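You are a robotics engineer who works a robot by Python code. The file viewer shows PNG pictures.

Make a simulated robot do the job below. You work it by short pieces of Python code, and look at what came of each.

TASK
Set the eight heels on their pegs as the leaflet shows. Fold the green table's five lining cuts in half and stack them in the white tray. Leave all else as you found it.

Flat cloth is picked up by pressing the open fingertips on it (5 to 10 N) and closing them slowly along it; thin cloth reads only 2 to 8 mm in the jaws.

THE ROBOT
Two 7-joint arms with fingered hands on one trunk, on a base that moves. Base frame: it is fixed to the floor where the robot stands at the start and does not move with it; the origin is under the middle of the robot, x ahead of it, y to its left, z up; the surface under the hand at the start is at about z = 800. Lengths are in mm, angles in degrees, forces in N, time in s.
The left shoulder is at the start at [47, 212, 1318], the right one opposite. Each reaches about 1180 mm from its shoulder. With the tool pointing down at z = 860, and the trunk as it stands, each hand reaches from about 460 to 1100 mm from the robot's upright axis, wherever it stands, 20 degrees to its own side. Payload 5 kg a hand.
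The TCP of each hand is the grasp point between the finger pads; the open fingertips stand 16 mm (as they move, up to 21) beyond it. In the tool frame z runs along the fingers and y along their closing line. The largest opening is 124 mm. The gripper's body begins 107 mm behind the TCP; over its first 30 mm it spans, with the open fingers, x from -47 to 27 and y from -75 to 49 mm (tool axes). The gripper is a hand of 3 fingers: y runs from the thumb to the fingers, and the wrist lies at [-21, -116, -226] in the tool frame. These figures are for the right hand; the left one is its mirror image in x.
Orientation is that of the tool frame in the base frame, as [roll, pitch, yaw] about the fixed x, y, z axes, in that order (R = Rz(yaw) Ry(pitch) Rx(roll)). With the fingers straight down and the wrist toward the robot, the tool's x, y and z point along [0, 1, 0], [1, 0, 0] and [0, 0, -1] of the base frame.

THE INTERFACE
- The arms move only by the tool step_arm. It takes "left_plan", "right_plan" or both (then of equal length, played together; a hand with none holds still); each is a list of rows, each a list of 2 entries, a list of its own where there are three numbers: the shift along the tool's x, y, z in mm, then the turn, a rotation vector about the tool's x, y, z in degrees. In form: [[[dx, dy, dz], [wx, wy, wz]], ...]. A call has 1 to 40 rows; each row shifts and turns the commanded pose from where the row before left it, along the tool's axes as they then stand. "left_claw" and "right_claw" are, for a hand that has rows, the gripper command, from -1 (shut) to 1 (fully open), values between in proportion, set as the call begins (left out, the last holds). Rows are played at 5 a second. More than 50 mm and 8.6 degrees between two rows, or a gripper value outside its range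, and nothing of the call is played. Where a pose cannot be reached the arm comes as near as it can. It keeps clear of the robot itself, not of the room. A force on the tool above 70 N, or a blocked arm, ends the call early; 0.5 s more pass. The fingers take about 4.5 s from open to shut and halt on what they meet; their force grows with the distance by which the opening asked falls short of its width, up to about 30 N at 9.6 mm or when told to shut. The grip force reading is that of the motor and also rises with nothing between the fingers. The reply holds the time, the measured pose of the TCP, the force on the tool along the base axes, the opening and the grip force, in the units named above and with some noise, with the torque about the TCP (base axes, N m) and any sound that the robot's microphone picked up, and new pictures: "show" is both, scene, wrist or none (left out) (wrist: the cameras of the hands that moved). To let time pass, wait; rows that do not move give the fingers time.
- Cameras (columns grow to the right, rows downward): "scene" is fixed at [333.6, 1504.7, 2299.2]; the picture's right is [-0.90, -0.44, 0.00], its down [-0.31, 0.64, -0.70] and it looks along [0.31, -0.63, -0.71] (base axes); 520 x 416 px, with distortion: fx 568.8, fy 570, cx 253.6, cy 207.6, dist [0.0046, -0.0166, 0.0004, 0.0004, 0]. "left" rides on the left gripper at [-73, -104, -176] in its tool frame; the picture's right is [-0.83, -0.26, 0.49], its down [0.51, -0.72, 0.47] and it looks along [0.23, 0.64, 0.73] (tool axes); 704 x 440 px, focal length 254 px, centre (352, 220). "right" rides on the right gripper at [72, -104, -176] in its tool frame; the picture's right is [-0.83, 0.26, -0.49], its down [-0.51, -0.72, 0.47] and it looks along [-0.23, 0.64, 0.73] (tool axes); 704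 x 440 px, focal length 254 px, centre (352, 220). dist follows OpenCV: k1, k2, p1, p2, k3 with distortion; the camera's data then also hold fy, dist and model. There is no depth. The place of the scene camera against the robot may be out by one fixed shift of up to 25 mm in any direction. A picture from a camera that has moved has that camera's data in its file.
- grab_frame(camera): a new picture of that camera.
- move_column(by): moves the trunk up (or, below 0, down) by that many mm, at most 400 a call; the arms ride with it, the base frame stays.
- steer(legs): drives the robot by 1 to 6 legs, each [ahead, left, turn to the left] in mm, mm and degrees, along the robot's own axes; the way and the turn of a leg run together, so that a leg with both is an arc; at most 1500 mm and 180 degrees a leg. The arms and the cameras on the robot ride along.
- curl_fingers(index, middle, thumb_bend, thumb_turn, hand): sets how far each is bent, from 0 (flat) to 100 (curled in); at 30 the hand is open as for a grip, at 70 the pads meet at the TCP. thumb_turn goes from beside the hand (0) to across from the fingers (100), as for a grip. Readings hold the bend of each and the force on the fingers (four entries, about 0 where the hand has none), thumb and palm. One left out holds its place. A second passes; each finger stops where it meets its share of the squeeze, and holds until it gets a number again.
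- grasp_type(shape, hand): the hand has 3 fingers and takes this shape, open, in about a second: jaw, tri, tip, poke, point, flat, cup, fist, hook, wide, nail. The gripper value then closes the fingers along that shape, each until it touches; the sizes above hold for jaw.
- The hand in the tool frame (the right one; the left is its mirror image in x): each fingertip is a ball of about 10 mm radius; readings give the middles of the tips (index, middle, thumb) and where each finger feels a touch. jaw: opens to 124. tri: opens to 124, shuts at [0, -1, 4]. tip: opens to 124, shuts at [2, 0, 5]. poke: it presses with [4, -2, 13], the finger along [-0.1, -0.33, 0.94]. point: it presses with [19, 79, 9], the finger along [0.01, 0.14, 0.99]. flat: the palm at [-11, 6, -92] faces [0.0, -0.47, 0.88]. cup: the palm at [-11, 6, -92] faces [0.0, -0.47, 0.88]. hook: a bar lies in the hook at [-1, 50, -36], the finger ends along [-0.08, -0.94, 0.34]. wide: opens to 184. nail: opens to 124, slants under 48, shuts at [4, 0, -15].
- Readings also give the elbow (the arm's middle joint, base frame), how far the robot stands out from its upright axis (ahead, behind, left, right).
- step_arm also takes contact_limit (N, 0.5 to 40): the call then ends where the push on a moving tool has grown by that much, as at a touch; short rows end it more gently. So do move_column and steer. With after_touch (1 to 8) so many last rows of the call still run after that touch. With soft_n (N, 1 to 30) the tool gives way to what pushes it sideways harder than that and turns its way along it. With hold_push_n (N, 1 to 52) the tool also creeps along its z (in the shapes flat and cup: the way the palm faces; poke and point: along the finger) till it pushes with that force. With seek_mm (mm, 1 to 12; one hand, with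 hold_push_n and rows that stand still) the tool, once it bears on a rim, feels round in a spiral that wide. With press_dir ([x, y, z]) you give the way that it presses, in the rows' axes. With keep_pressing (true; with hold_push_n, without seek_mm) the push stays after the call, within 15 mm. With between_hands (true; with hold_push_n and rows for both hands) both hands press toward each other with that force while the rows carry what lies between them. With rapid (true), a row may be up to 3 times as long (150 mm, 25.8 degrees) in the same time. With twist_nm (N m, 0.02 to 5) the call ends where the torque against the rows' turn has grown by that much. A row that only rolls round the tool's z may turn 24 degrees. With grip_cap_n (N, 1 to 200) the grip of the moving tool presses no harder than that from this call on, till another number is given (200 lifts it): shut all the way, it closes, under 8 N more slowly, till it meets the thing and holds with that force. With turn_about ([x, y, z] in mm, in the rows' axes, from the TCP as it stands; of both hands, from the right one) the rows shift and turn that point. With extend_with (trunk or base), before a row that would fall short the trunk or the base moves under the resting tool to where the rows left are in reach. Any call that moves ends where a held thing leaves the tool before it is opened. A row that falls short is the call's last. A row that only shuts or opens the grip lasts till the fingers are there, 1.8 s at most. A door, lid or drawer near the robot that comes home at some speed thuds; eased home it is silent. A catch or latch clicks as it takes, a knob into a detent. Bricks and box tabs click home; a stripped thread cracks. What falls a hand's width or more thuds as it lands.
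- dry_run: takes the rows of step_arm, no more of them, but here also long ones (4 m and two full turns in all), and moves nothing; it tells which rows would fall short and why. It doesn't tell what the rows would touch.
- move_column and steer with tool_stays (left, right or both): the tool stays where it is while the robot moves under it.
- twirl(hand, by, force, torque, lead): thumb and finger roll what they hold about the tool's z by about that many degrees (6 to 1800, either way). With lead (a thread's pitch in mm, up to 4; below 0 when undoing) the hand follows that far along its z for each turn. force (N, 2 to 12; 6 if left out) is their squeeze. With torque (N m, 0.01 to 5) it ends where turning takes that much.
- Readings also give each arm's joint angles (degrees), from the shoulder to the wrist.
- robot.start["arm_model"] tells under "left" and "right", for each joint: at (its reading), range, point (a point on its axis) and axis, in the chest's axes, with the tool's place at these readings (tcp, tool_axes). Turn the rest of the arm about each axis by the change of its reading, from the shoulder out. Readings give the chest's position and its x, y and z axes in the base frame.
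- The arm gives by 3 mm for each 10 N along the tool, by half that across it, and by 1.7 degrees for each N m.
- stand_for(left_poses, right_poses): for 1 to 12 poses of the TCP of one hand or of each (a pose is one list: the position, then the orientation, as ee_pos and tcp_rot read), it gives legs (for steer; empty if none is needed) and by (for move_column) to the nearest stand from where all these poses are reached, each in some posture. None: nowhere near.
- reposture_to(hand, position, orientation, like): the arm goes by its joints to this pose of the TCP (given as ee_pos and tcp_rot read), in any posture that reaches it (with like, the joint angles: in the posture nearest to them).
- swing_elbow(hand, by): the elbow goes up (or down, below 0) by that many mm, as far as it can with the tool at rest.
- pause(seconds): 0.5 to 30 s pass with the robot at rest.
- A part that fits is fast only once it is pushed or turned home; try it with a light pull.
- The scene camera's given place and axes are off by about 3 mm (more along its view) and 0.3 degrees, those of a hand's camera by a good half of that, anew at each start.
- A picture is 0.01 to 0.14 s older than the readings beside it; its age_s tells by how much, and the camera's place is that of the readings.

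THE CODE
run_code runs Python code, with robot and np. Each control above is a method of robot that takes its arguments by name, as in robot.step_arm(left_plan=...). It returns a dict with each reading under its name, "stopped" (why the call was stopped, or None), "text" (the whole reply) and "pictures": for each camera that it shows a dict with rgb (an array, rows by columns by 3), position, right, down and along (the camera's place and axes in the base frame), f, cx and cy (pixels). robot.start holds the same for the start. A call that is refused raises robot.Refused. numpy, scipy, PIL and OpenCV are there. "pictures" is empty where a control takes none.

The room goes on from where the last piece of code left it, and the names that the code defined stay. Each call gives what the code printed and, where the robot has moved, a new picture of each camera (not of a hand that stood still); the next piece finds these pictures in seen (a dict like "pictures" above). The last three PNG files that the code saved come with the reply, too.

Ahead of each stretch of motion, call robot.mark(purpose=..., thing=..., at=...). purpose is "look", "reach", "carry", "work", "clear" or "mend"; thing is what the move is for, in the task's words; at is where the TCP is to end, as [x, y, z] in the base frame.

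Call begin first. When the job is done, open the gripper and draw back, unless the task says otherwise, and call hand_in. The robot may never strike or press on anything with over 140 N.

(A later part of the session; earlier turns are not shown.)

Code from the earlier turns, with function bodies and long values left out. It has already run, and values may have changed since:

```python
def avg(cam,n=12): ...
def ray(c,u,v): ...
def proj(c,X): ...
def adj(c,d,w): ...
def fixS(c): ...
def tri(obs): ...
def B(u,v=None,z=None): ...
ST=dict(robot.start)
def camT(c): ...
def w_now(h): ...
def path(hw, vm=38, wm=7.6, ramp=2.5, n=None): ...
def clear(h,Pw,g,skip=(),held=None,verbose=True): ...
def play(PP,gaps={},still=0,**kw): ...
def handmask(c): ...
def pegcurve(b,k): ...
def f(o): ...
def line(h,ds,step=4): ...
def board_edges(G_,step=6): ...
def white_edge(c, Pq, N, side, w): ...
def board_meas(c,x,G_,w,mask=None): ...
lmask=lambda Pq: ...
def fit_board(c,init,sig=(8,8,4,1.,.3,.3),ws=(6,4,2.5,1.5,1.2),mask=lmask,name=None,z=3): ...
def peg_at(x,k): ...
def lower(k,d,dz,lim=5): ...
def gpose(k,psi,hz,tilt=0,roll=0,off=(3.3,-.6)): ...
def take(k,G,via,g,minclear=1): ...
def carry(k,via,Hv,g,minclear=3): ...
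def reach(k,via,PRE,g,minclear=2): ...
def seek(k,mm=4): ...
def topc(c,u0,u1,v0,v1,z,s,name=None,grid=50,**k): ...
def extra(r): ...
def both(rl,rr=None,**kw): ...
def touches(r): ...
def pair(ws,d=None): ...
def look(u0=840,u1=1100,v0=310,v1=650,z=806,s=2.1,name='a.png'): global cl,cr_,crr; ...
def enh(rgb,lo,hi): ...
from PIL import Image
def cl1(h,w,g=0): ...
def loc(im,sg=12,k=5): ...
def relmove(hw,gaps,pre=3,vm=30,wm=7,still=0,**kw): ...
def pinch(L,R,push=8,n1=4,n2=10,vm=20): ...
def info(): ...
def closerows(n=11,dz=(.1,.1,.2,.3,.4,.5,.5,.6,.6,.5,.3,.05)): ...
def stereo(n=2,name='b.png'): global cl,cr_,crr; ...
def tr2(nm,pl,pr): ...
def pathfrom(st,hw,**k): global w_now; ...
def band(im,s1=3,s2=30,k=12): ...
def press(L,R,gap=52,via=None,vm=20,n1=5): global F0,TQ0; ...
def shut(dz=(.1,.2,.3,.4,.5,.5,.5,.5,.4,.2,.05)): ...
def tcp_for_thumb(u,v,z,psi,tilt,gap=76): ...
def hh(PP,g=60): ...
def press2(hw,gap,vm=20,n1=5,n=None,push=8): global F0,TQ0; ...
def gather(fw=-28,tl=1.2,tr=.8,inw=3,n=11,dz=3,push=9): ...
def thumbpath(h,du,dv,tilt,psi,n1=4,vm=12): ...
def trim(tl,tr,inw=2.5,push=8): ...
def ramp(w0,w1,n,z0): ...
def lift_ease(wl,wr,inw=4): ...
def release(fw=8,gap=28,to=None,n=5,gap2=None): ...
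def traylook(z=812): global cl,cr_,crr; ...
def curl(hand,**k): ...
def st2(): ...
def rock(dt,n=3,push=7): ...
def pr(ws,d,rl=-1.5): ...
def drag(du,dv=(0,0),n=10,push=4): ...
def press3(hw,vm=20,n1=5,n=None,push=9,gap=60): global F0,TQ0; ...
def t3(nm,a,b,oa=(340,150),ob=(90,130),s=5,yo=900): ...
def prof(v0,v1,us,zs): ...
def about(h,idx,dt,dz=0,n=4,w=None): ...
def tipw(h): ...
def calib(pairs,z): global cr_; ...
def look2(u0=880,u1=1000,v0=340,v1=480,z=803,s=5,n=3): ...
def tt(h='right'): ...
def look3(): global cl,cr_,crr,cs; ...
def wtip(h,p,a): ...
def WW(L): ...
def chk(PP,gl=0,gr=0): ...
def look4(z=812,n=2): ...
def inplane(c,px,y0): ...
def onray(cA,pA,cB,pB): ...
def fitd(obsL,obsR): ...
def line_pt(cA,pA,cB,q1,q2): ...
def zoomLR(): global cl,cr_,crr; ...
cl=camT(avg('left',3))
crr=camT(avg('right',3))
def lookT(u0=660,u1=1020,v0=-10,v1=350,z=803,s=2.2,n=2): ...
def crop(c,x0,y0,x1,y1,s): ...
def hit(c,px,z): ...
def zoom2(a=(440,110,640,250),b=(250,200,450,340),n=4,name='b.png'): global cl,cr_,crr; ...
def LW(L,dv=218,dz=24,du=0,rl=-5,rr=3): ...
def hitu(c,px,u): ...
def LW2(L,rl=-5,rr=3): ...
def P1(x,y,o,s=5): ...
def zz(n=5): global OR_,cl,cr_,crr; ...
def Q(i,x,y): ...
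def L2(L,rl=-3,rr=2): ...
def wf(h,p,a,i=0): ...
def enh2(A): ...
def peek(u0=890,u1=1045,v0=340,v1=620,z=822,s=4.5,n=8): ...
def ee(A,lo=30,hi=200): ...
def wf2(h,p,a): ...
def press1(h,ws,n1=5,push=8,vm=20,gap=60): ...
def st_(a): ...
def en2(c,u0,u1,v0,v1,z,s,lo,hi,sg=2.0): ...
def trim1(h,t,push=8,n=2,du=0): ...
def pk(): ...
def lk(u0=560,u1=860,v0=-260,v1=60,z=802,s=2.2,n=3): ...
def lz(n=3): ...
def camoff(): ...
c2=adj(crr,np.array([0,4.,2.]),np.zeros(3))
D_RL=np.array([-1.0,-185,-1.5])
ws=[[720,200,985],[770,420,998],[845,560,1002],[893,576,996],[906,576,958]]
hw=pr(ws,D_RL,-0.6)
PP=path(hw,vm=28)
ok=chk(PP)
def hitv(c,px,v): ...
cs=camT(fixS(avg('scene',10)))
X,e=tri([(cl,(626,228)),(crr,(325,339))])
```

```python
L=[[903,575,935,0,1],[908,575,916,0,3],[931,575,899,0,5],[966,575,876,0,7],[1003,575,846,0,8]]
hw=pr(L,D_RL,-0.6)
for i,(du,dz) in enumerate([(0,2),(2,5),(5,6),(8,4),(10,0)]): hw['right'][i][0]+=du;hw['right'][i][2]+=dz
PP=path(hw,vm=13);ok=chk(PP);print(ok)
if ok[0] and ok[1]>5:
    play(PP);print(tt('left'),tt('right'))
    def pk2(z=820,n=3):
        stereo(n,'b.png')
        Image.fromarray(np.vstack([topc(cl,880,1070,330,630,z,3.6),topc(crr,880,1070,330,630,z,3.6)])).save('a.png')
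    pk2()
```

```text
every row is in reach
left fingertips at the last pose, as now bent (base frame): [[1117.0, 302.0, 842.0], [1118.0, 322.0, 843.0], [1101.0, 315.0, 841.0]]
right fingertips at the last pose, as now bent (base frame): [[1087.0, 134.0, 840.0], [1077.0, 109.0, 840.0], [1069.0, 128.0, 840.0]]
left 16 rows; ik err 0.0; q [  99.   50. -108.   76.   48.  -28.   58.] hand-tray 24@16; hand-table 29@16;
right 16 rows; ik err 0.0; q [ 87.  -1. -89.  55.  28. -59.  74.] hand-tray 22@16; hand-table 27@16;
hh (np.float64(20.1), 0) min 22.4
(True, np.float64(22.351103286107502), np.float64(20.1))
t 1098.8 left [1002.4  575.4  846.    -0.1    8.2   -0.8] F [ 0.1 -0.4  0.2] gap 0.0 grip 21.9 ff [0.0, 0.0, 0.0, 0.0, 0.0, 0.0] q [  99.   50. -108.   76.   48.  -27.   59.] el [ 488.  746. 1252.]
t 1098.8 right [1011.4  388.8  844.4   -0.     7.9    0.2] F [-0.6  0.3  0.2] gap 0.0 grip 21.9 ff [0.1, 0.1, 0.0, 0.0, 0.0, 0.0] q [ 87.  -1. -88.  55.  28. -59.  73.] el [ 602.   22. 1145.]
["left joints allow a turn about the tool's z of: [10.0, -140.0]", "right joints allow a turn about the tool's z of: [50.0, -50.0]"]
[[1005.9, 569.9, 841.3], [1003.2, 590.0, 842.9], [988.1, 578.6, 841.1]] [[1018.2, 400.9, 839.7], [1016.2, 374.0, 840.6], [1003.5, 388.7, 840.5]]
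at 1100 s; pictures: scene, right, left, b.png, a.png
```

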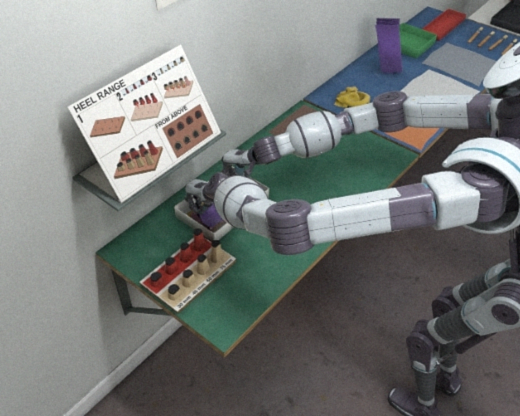

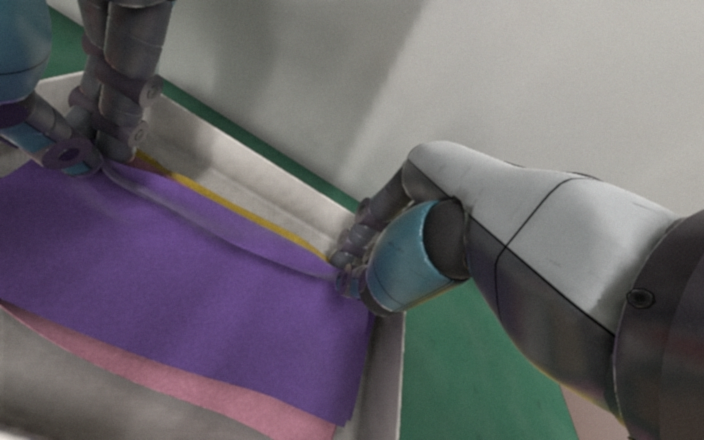

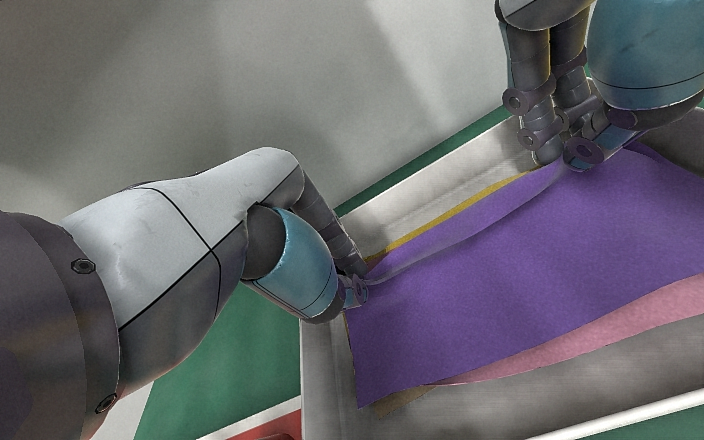

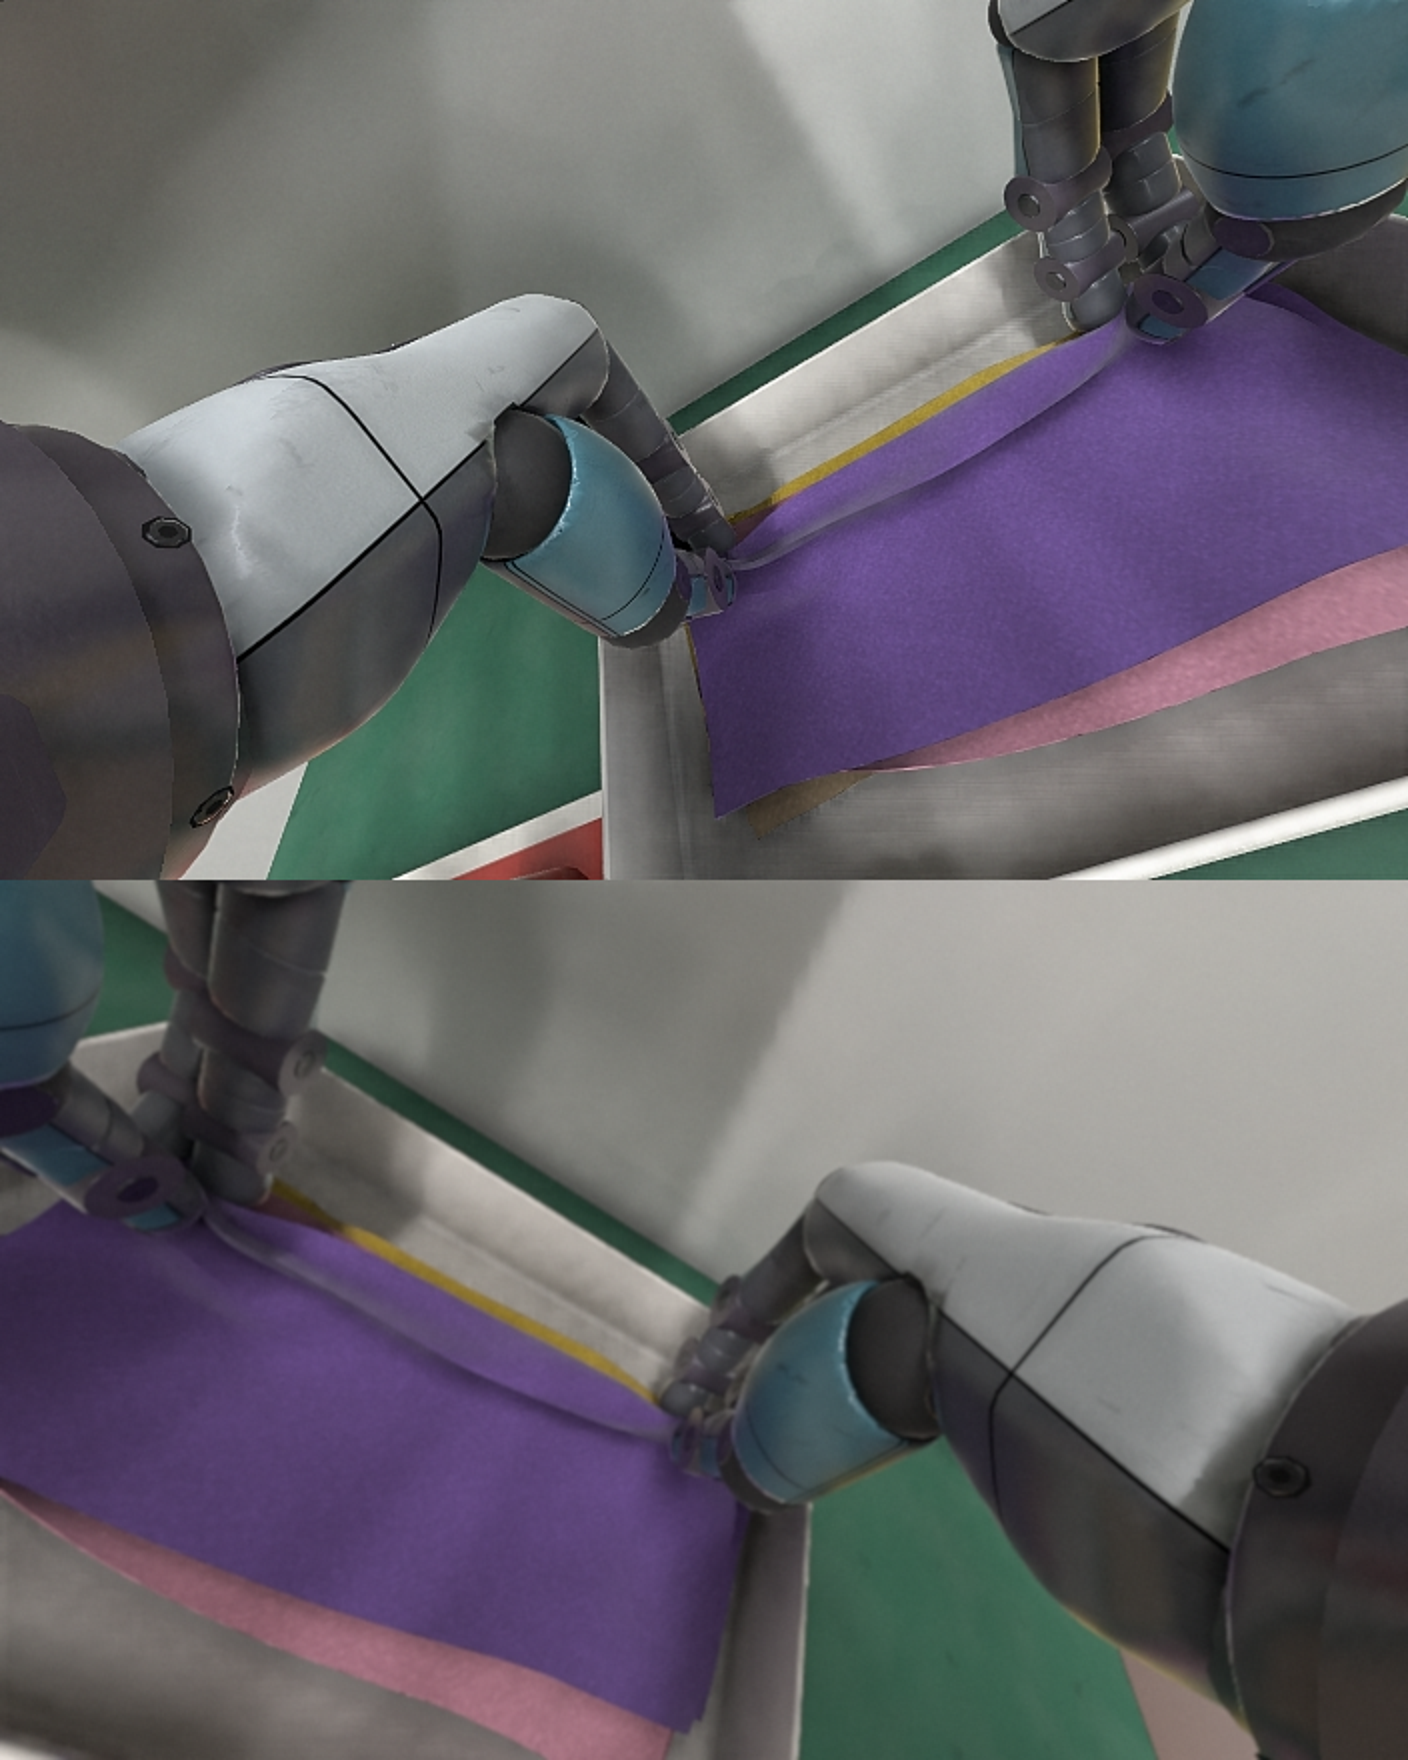

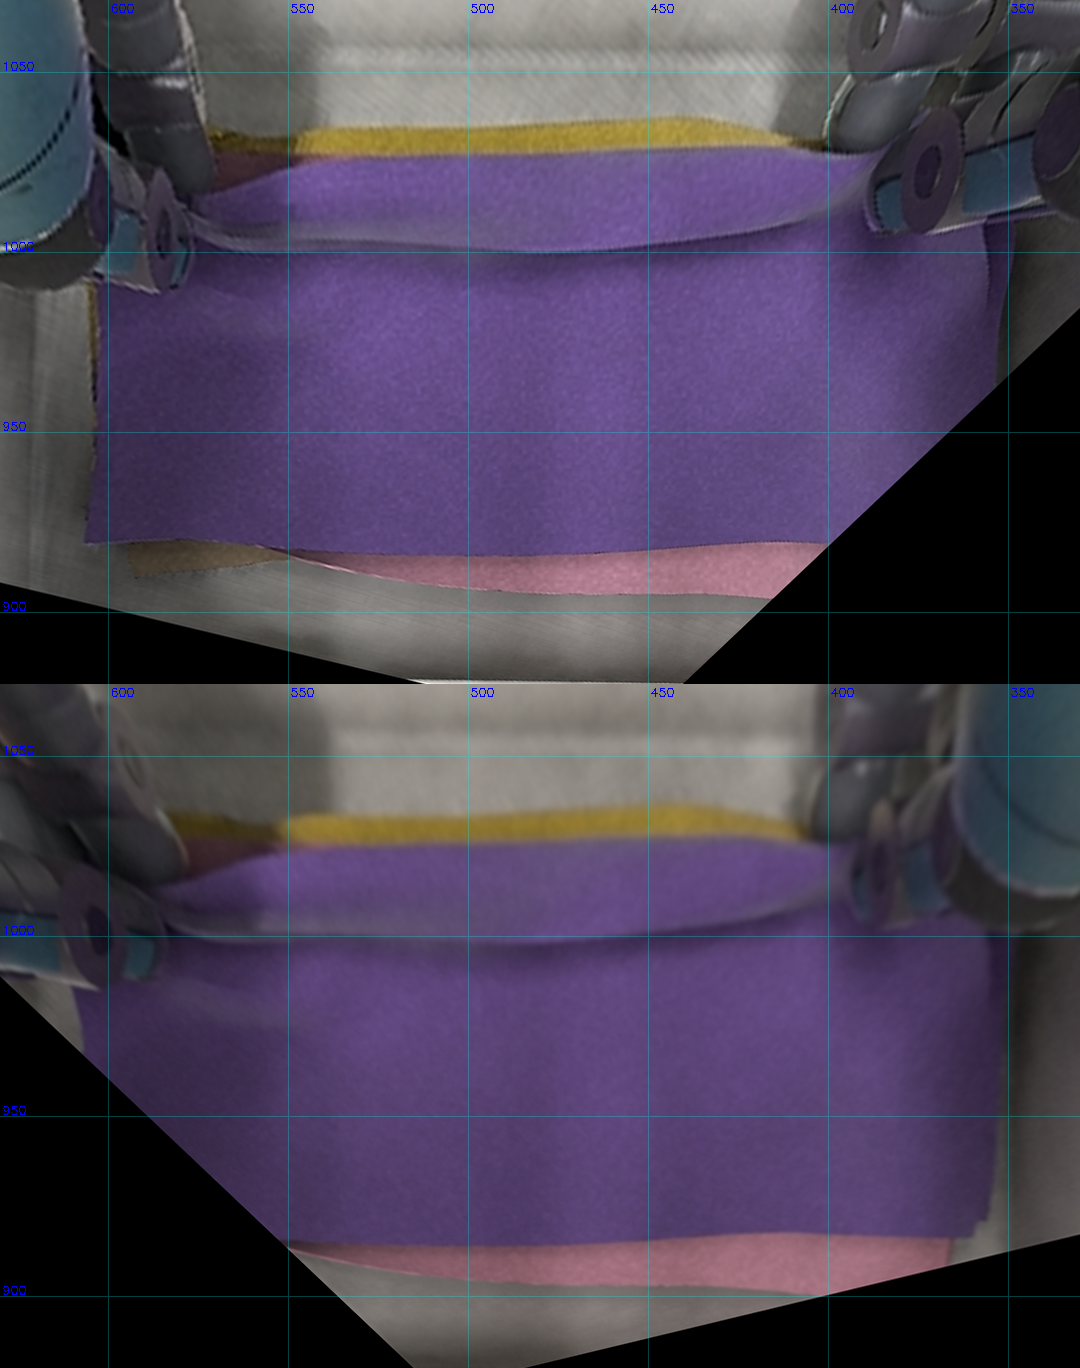

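```python
robot.mark(purpose='clear',thing='purple lining cut',at=B([1016,575,862]).tolist())
wl,wr=w_now('left'),w_now('right')
def rel(w):
    return np.array([w+np.array([du,0,dz,0,0,0]) for du,dz in[(0,0),(0,-1),(1,-2),(3,-2),(7,-1),(11,2),(14,7),(15,13),(15,17)]])
PP={'left':rel(wl),'right':rel(wr)};print(chk(PP,28,28))
r=play(PP,{'left':26,'right':26});print(tt('left'),tt('right'))
pk2()
```

```text
every row is in reach
left fingertips at the last pose, as now bent (base frame): [[1131.0, 299.0, 859.0], [1133.0, 318.0, 860.0], [1116.0, 311.0, 858.0]]
right fingertips at the last pose, as now bent (base frame): [[1101.0, 130.0, 857.0], [1092.0, 105.0, 857.0], [1084.0, 123.0, 857.0]]
left 8 rows; ik err 0.0; q [ 100.   49. -109.   74.   52.  -27.   56.] hand-tray 12@6; hand-table 25@2;
right 8 rows; ik err 0.0; q [ 88.  -2. -88.  52.  29. -59.  71.] hand-tray 4@5; hand-table 23@2;
hh (np.float64(22.7), 0) min 3.9
(True, np.float64(3.8964694706241083), np.float64(22.7))
t 1102.8 left [1017.8  575.3  862.8   -0.1    8.3   -0.8] F [ 0.1 -0.3  0. ] gap 27.3 grip 0.1 ff [0.0, 0.0, 0.0, 0.0, 0.0, 0.1] q [ 100.   49. -108.   74.   52.  -28.   55.] el [ 496.  739. 1259.]
t 1102.8 right [1026.3  388.7  860.4   -0.     7.9    0.3] F [-0.2  0.4  0. ] gap 27.3 grip 0.0 ff [0.0, 0.0, 0.1, 0.1, 0.0, 0.1] q [ 88.  -2. -87.  52.  29. -59.  71.] el [ 605.   30. 1154.]
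["left joints allow a turn about the tool's z of: [10.0, -130.0]", "right joints allow a turn about the tool's z of: [40.0, -80.0]"]
[[1041.5, 566.1, 861.0], [1041.3, 591.1, 860.8], [995.2, 574.7, 856.7]] [[1049.5, 397.5, 858.3], [1049.8, 372.9, 859.3], [1001.7, 388.7, 854.5]]
at 1103 s; pictures: scene, right, left, b.png, a.png
```

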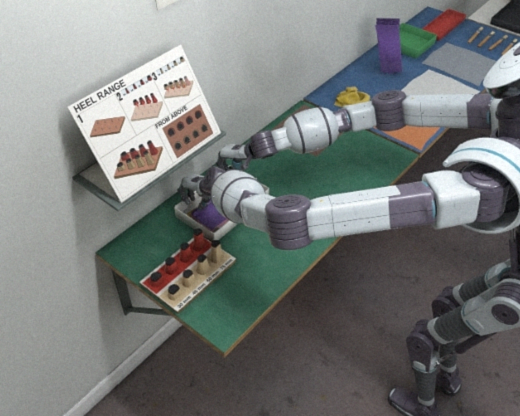

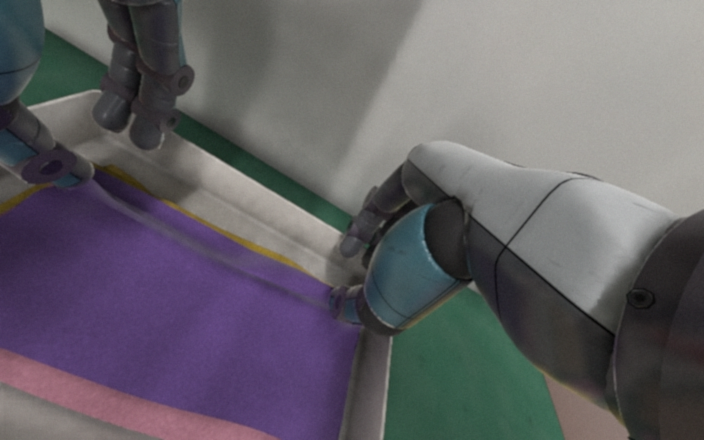

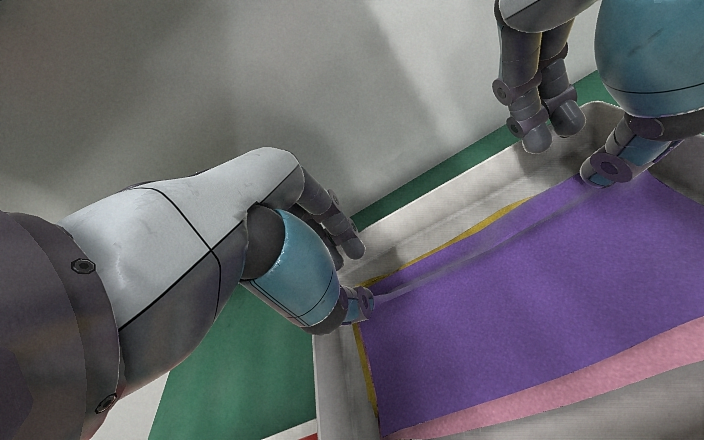

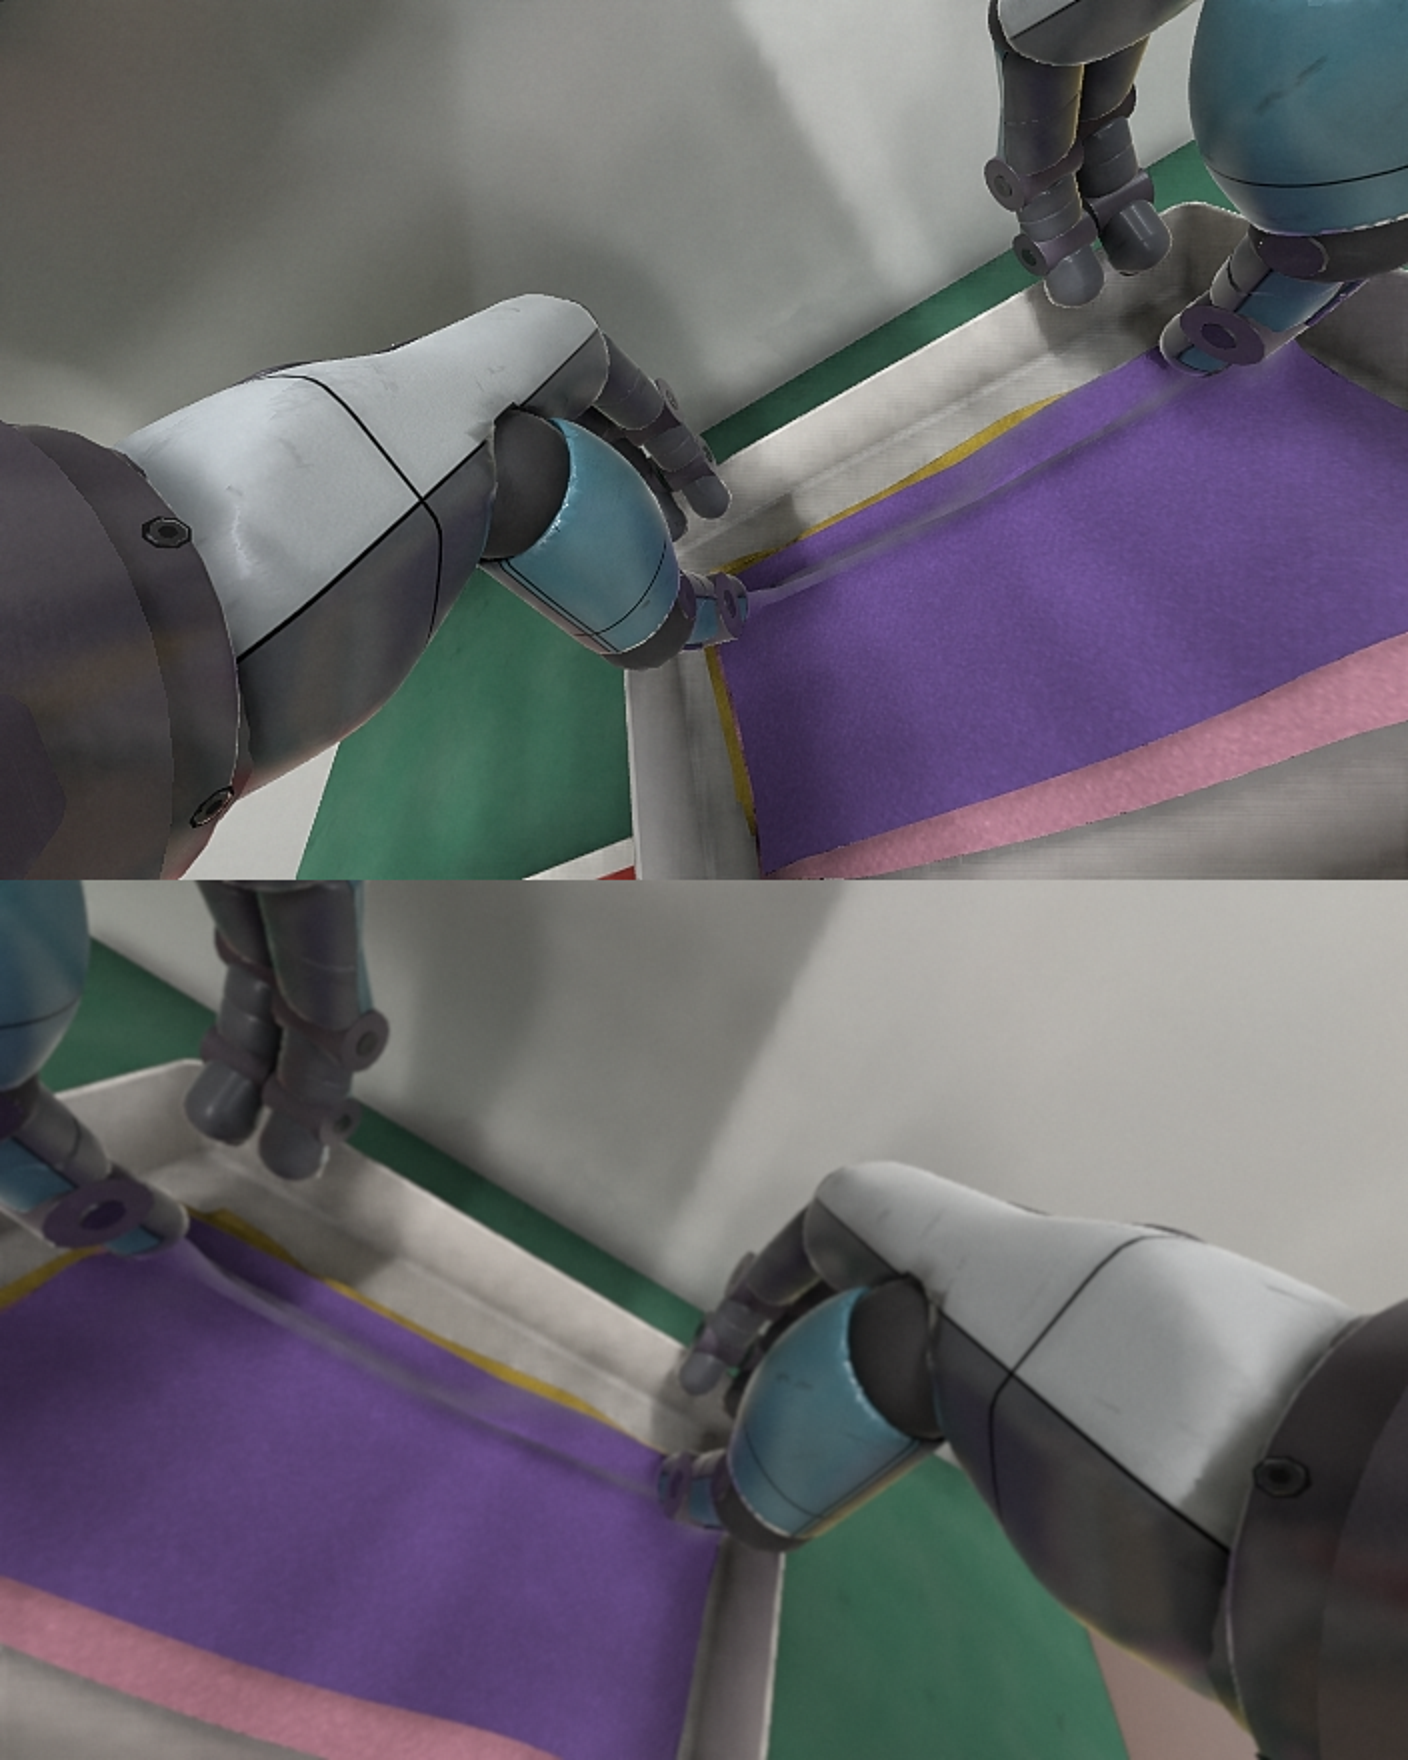

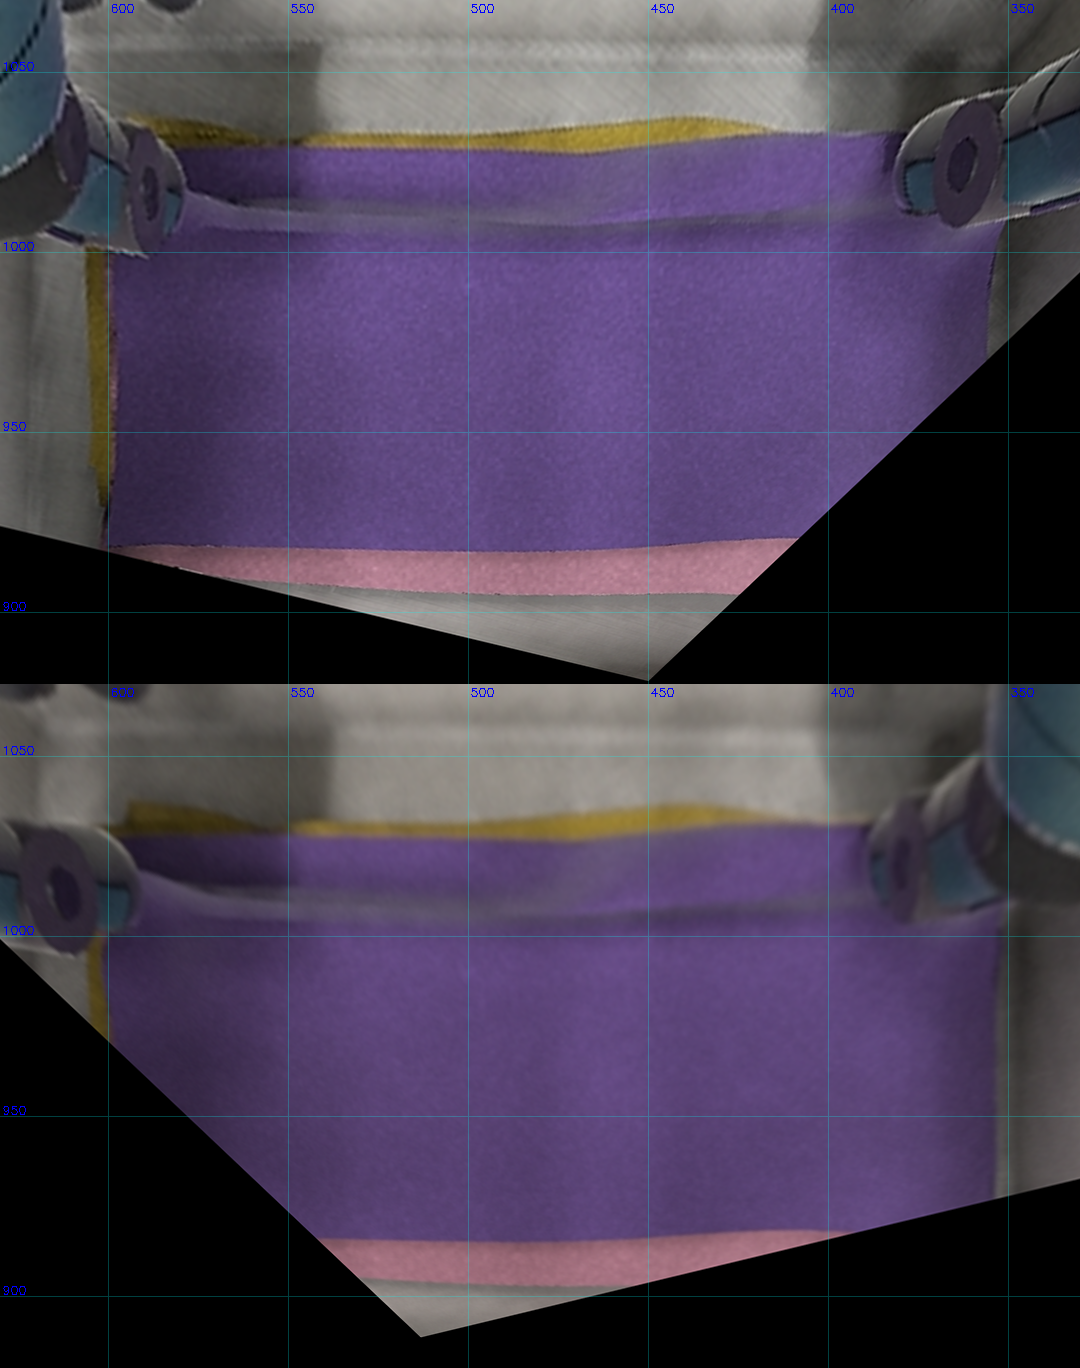

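```python
hw={'left':[[1000,565,878,0,6,-0.6],[975,490,902,0,3,-0.6],[975,330,915,0,1,-0.6],[988,70,892,0,0.3,0],[990,-1,856,0,0.3,0.5]],
    'right':[[1010,372,878,0,6,0.6],[985,290,902,0,3,0.6],[980,130,915,0,1,0.6],[990,-128,892,0,0.3,0],[992,-197,856,0,0.3,-0.5]]}
PP=path(hw,vm=40);ok=chk(PP,66,66);print(ok)
if ok[0] and ok[1]>3 and ok[2]>12:
    robot.mark(purpose='reach',thing='brown lining cut',at=B([990,-1,814]).tolist())
    r=play(PP,{'left':66,'right':66})
    lk(850,1150,-260,60,s=2.2)
    print(ST['left_fingertips'],ST['right_fingertips'])
```

```text
every row is in reach
left fingertips at the last pose, as now bent (base frame): [[980.0, -261.0, 850.0], [986.0, -237.0, 850.0], [937.0, -241.0, 852.0]]
right fingertips at the last pose, as now bent (base frame): [[935.0, -435.0, 852.0], [929.0, -459.0, 853.0], [888.0, -432.0, 854.0]]
left 19 rows; ik err 0.0; q [  98.   -1. -105.   57.   50.  -57.   76.] hand-tray 4@0;
right 19 rows; ik err 0.0; q [ 86.  49. -83.  73.  57. -44.  36.] hand-tray 1@0;
hh (np.float64(22.9), 0) min 1.3
(True, np.float64(1.2896423270297728), np.float64(22.9))
at 1103 s; pictures: scene
```

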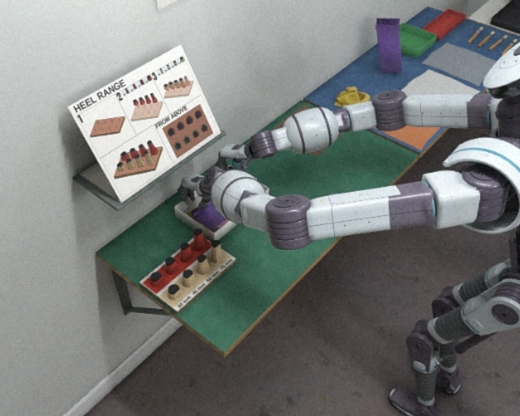

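```python
hw['left'][0]=[1003,570,882,0,6,-0.6];hw['right'][0]=[1012,380,882,0,6,0.6]
PP=path(hw,vm=40);ok=chk(PP,34,34);print(ok)
P2={h:PP[h][2:] for h in PP}
for h in P2: clear(h,P2[h],66)
if ok[0] and ok[1]>8 and ok[2]>12:
    robot.mark(purpose='reach',thing='brown lining cut',at=B([990,-1,814]).tolist())
    r=play(PP,{'left':66,'right':66})
    lk(850,1150,-260,60,s=2.2)
    print(ST['left_fingertips'],ST['right_fingertips'])
```

```text
every row is in reach
left fingertips at the last pose, as now bent (base frame): [[980.0, -262.0, 850.0], [986.0, -237.0, 851.0], [937.0, -241.0, 852.0]]
right fingertips at the last pose, as now bent (base frame): [[935.0, -435.0, 851.0], [929.0, -459.0, 853.0], [888.0, -432.0, 853.0]]
left 19 rows; ik err 0.0; q [  98.   -1. -105.   57.   50.  -57.   76.] hand-tray 12@0;
right 19 rows; ik err 0.0; q [ 86.  49. -83.  73.  57. -44.  36.] hand-tray 4@0;
hh (np.float64(22.9), 0) min 3.7
(True, np.float64(3.7301691619989548), np.float64(22.9))
left 17 rows; ik err 0.0; q [  98.   -1. -105.   57.   50.  -57.   76.] hand-tray 29@0;
right 17 rows; ik err 0.0; q [ 86.  49. -83.  73.  57. -44.  36.] hand-tray 25@0;
at 1103 s; pictures: scene
```

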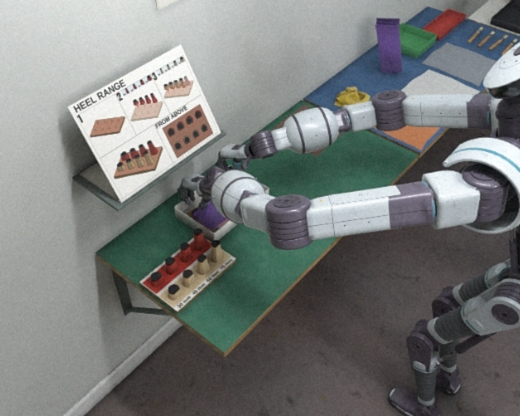

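```python
robot.mark(purpose='reach',thing='brown lining cut',at=B([990,-1,814]).tolist())
r=play(PP,{'left':66,'right':66})
lk(850,1150,-260,60,s=2.2)
print(ST['left_fingertips'],ST['right_fingertips'])
cs=camT(fixS(avg('scene',6)));Image.fromarray(crop(cs,165,155,280,245,9)).save('c.png')
```

```text
t 1107.1 left [991.4  -0.8 855.5   0.3   0.2   0.5] F [ 0.4  0.  -0.1] gap 63.2 grip 0.0 ff [0.1, 0.1, 0.0, 0.1, 0.0, 0.0] q [  98.   -1. -106.   56.   51.  -57.   76.] el [ 628.  356. 1223.]
t 1107.1 right [ 991.3 -197.5  856.8   -0.1    0.2   -0.3] F [-0.   0.2 -0.1] gap 65.8 grip 0.0 ff [0.0, 0.0, 0.0, 0.0, 0.0, 0.0] q [ 86.  49. -83.  74.  57. -44.  36.] el [ 472. -362. 1194.]
["left joints allow a turn about the tool's z of: [80.0, -50.0]", "right joints allow a turn about the tool's z of: [90.0, -80.0]"]
[[-9.3, 42.4, 4.3], [16.7, 42.8, 4.8], [-0.4, -43.5, 3.5]] [[9.0, 41.9, 5.3], [-16.2, 42.7, 4.9], [0.1, -44.3, 3.2]]
at 1107 s; pictures: scene, right, left, b.png, a.png, c.png
```

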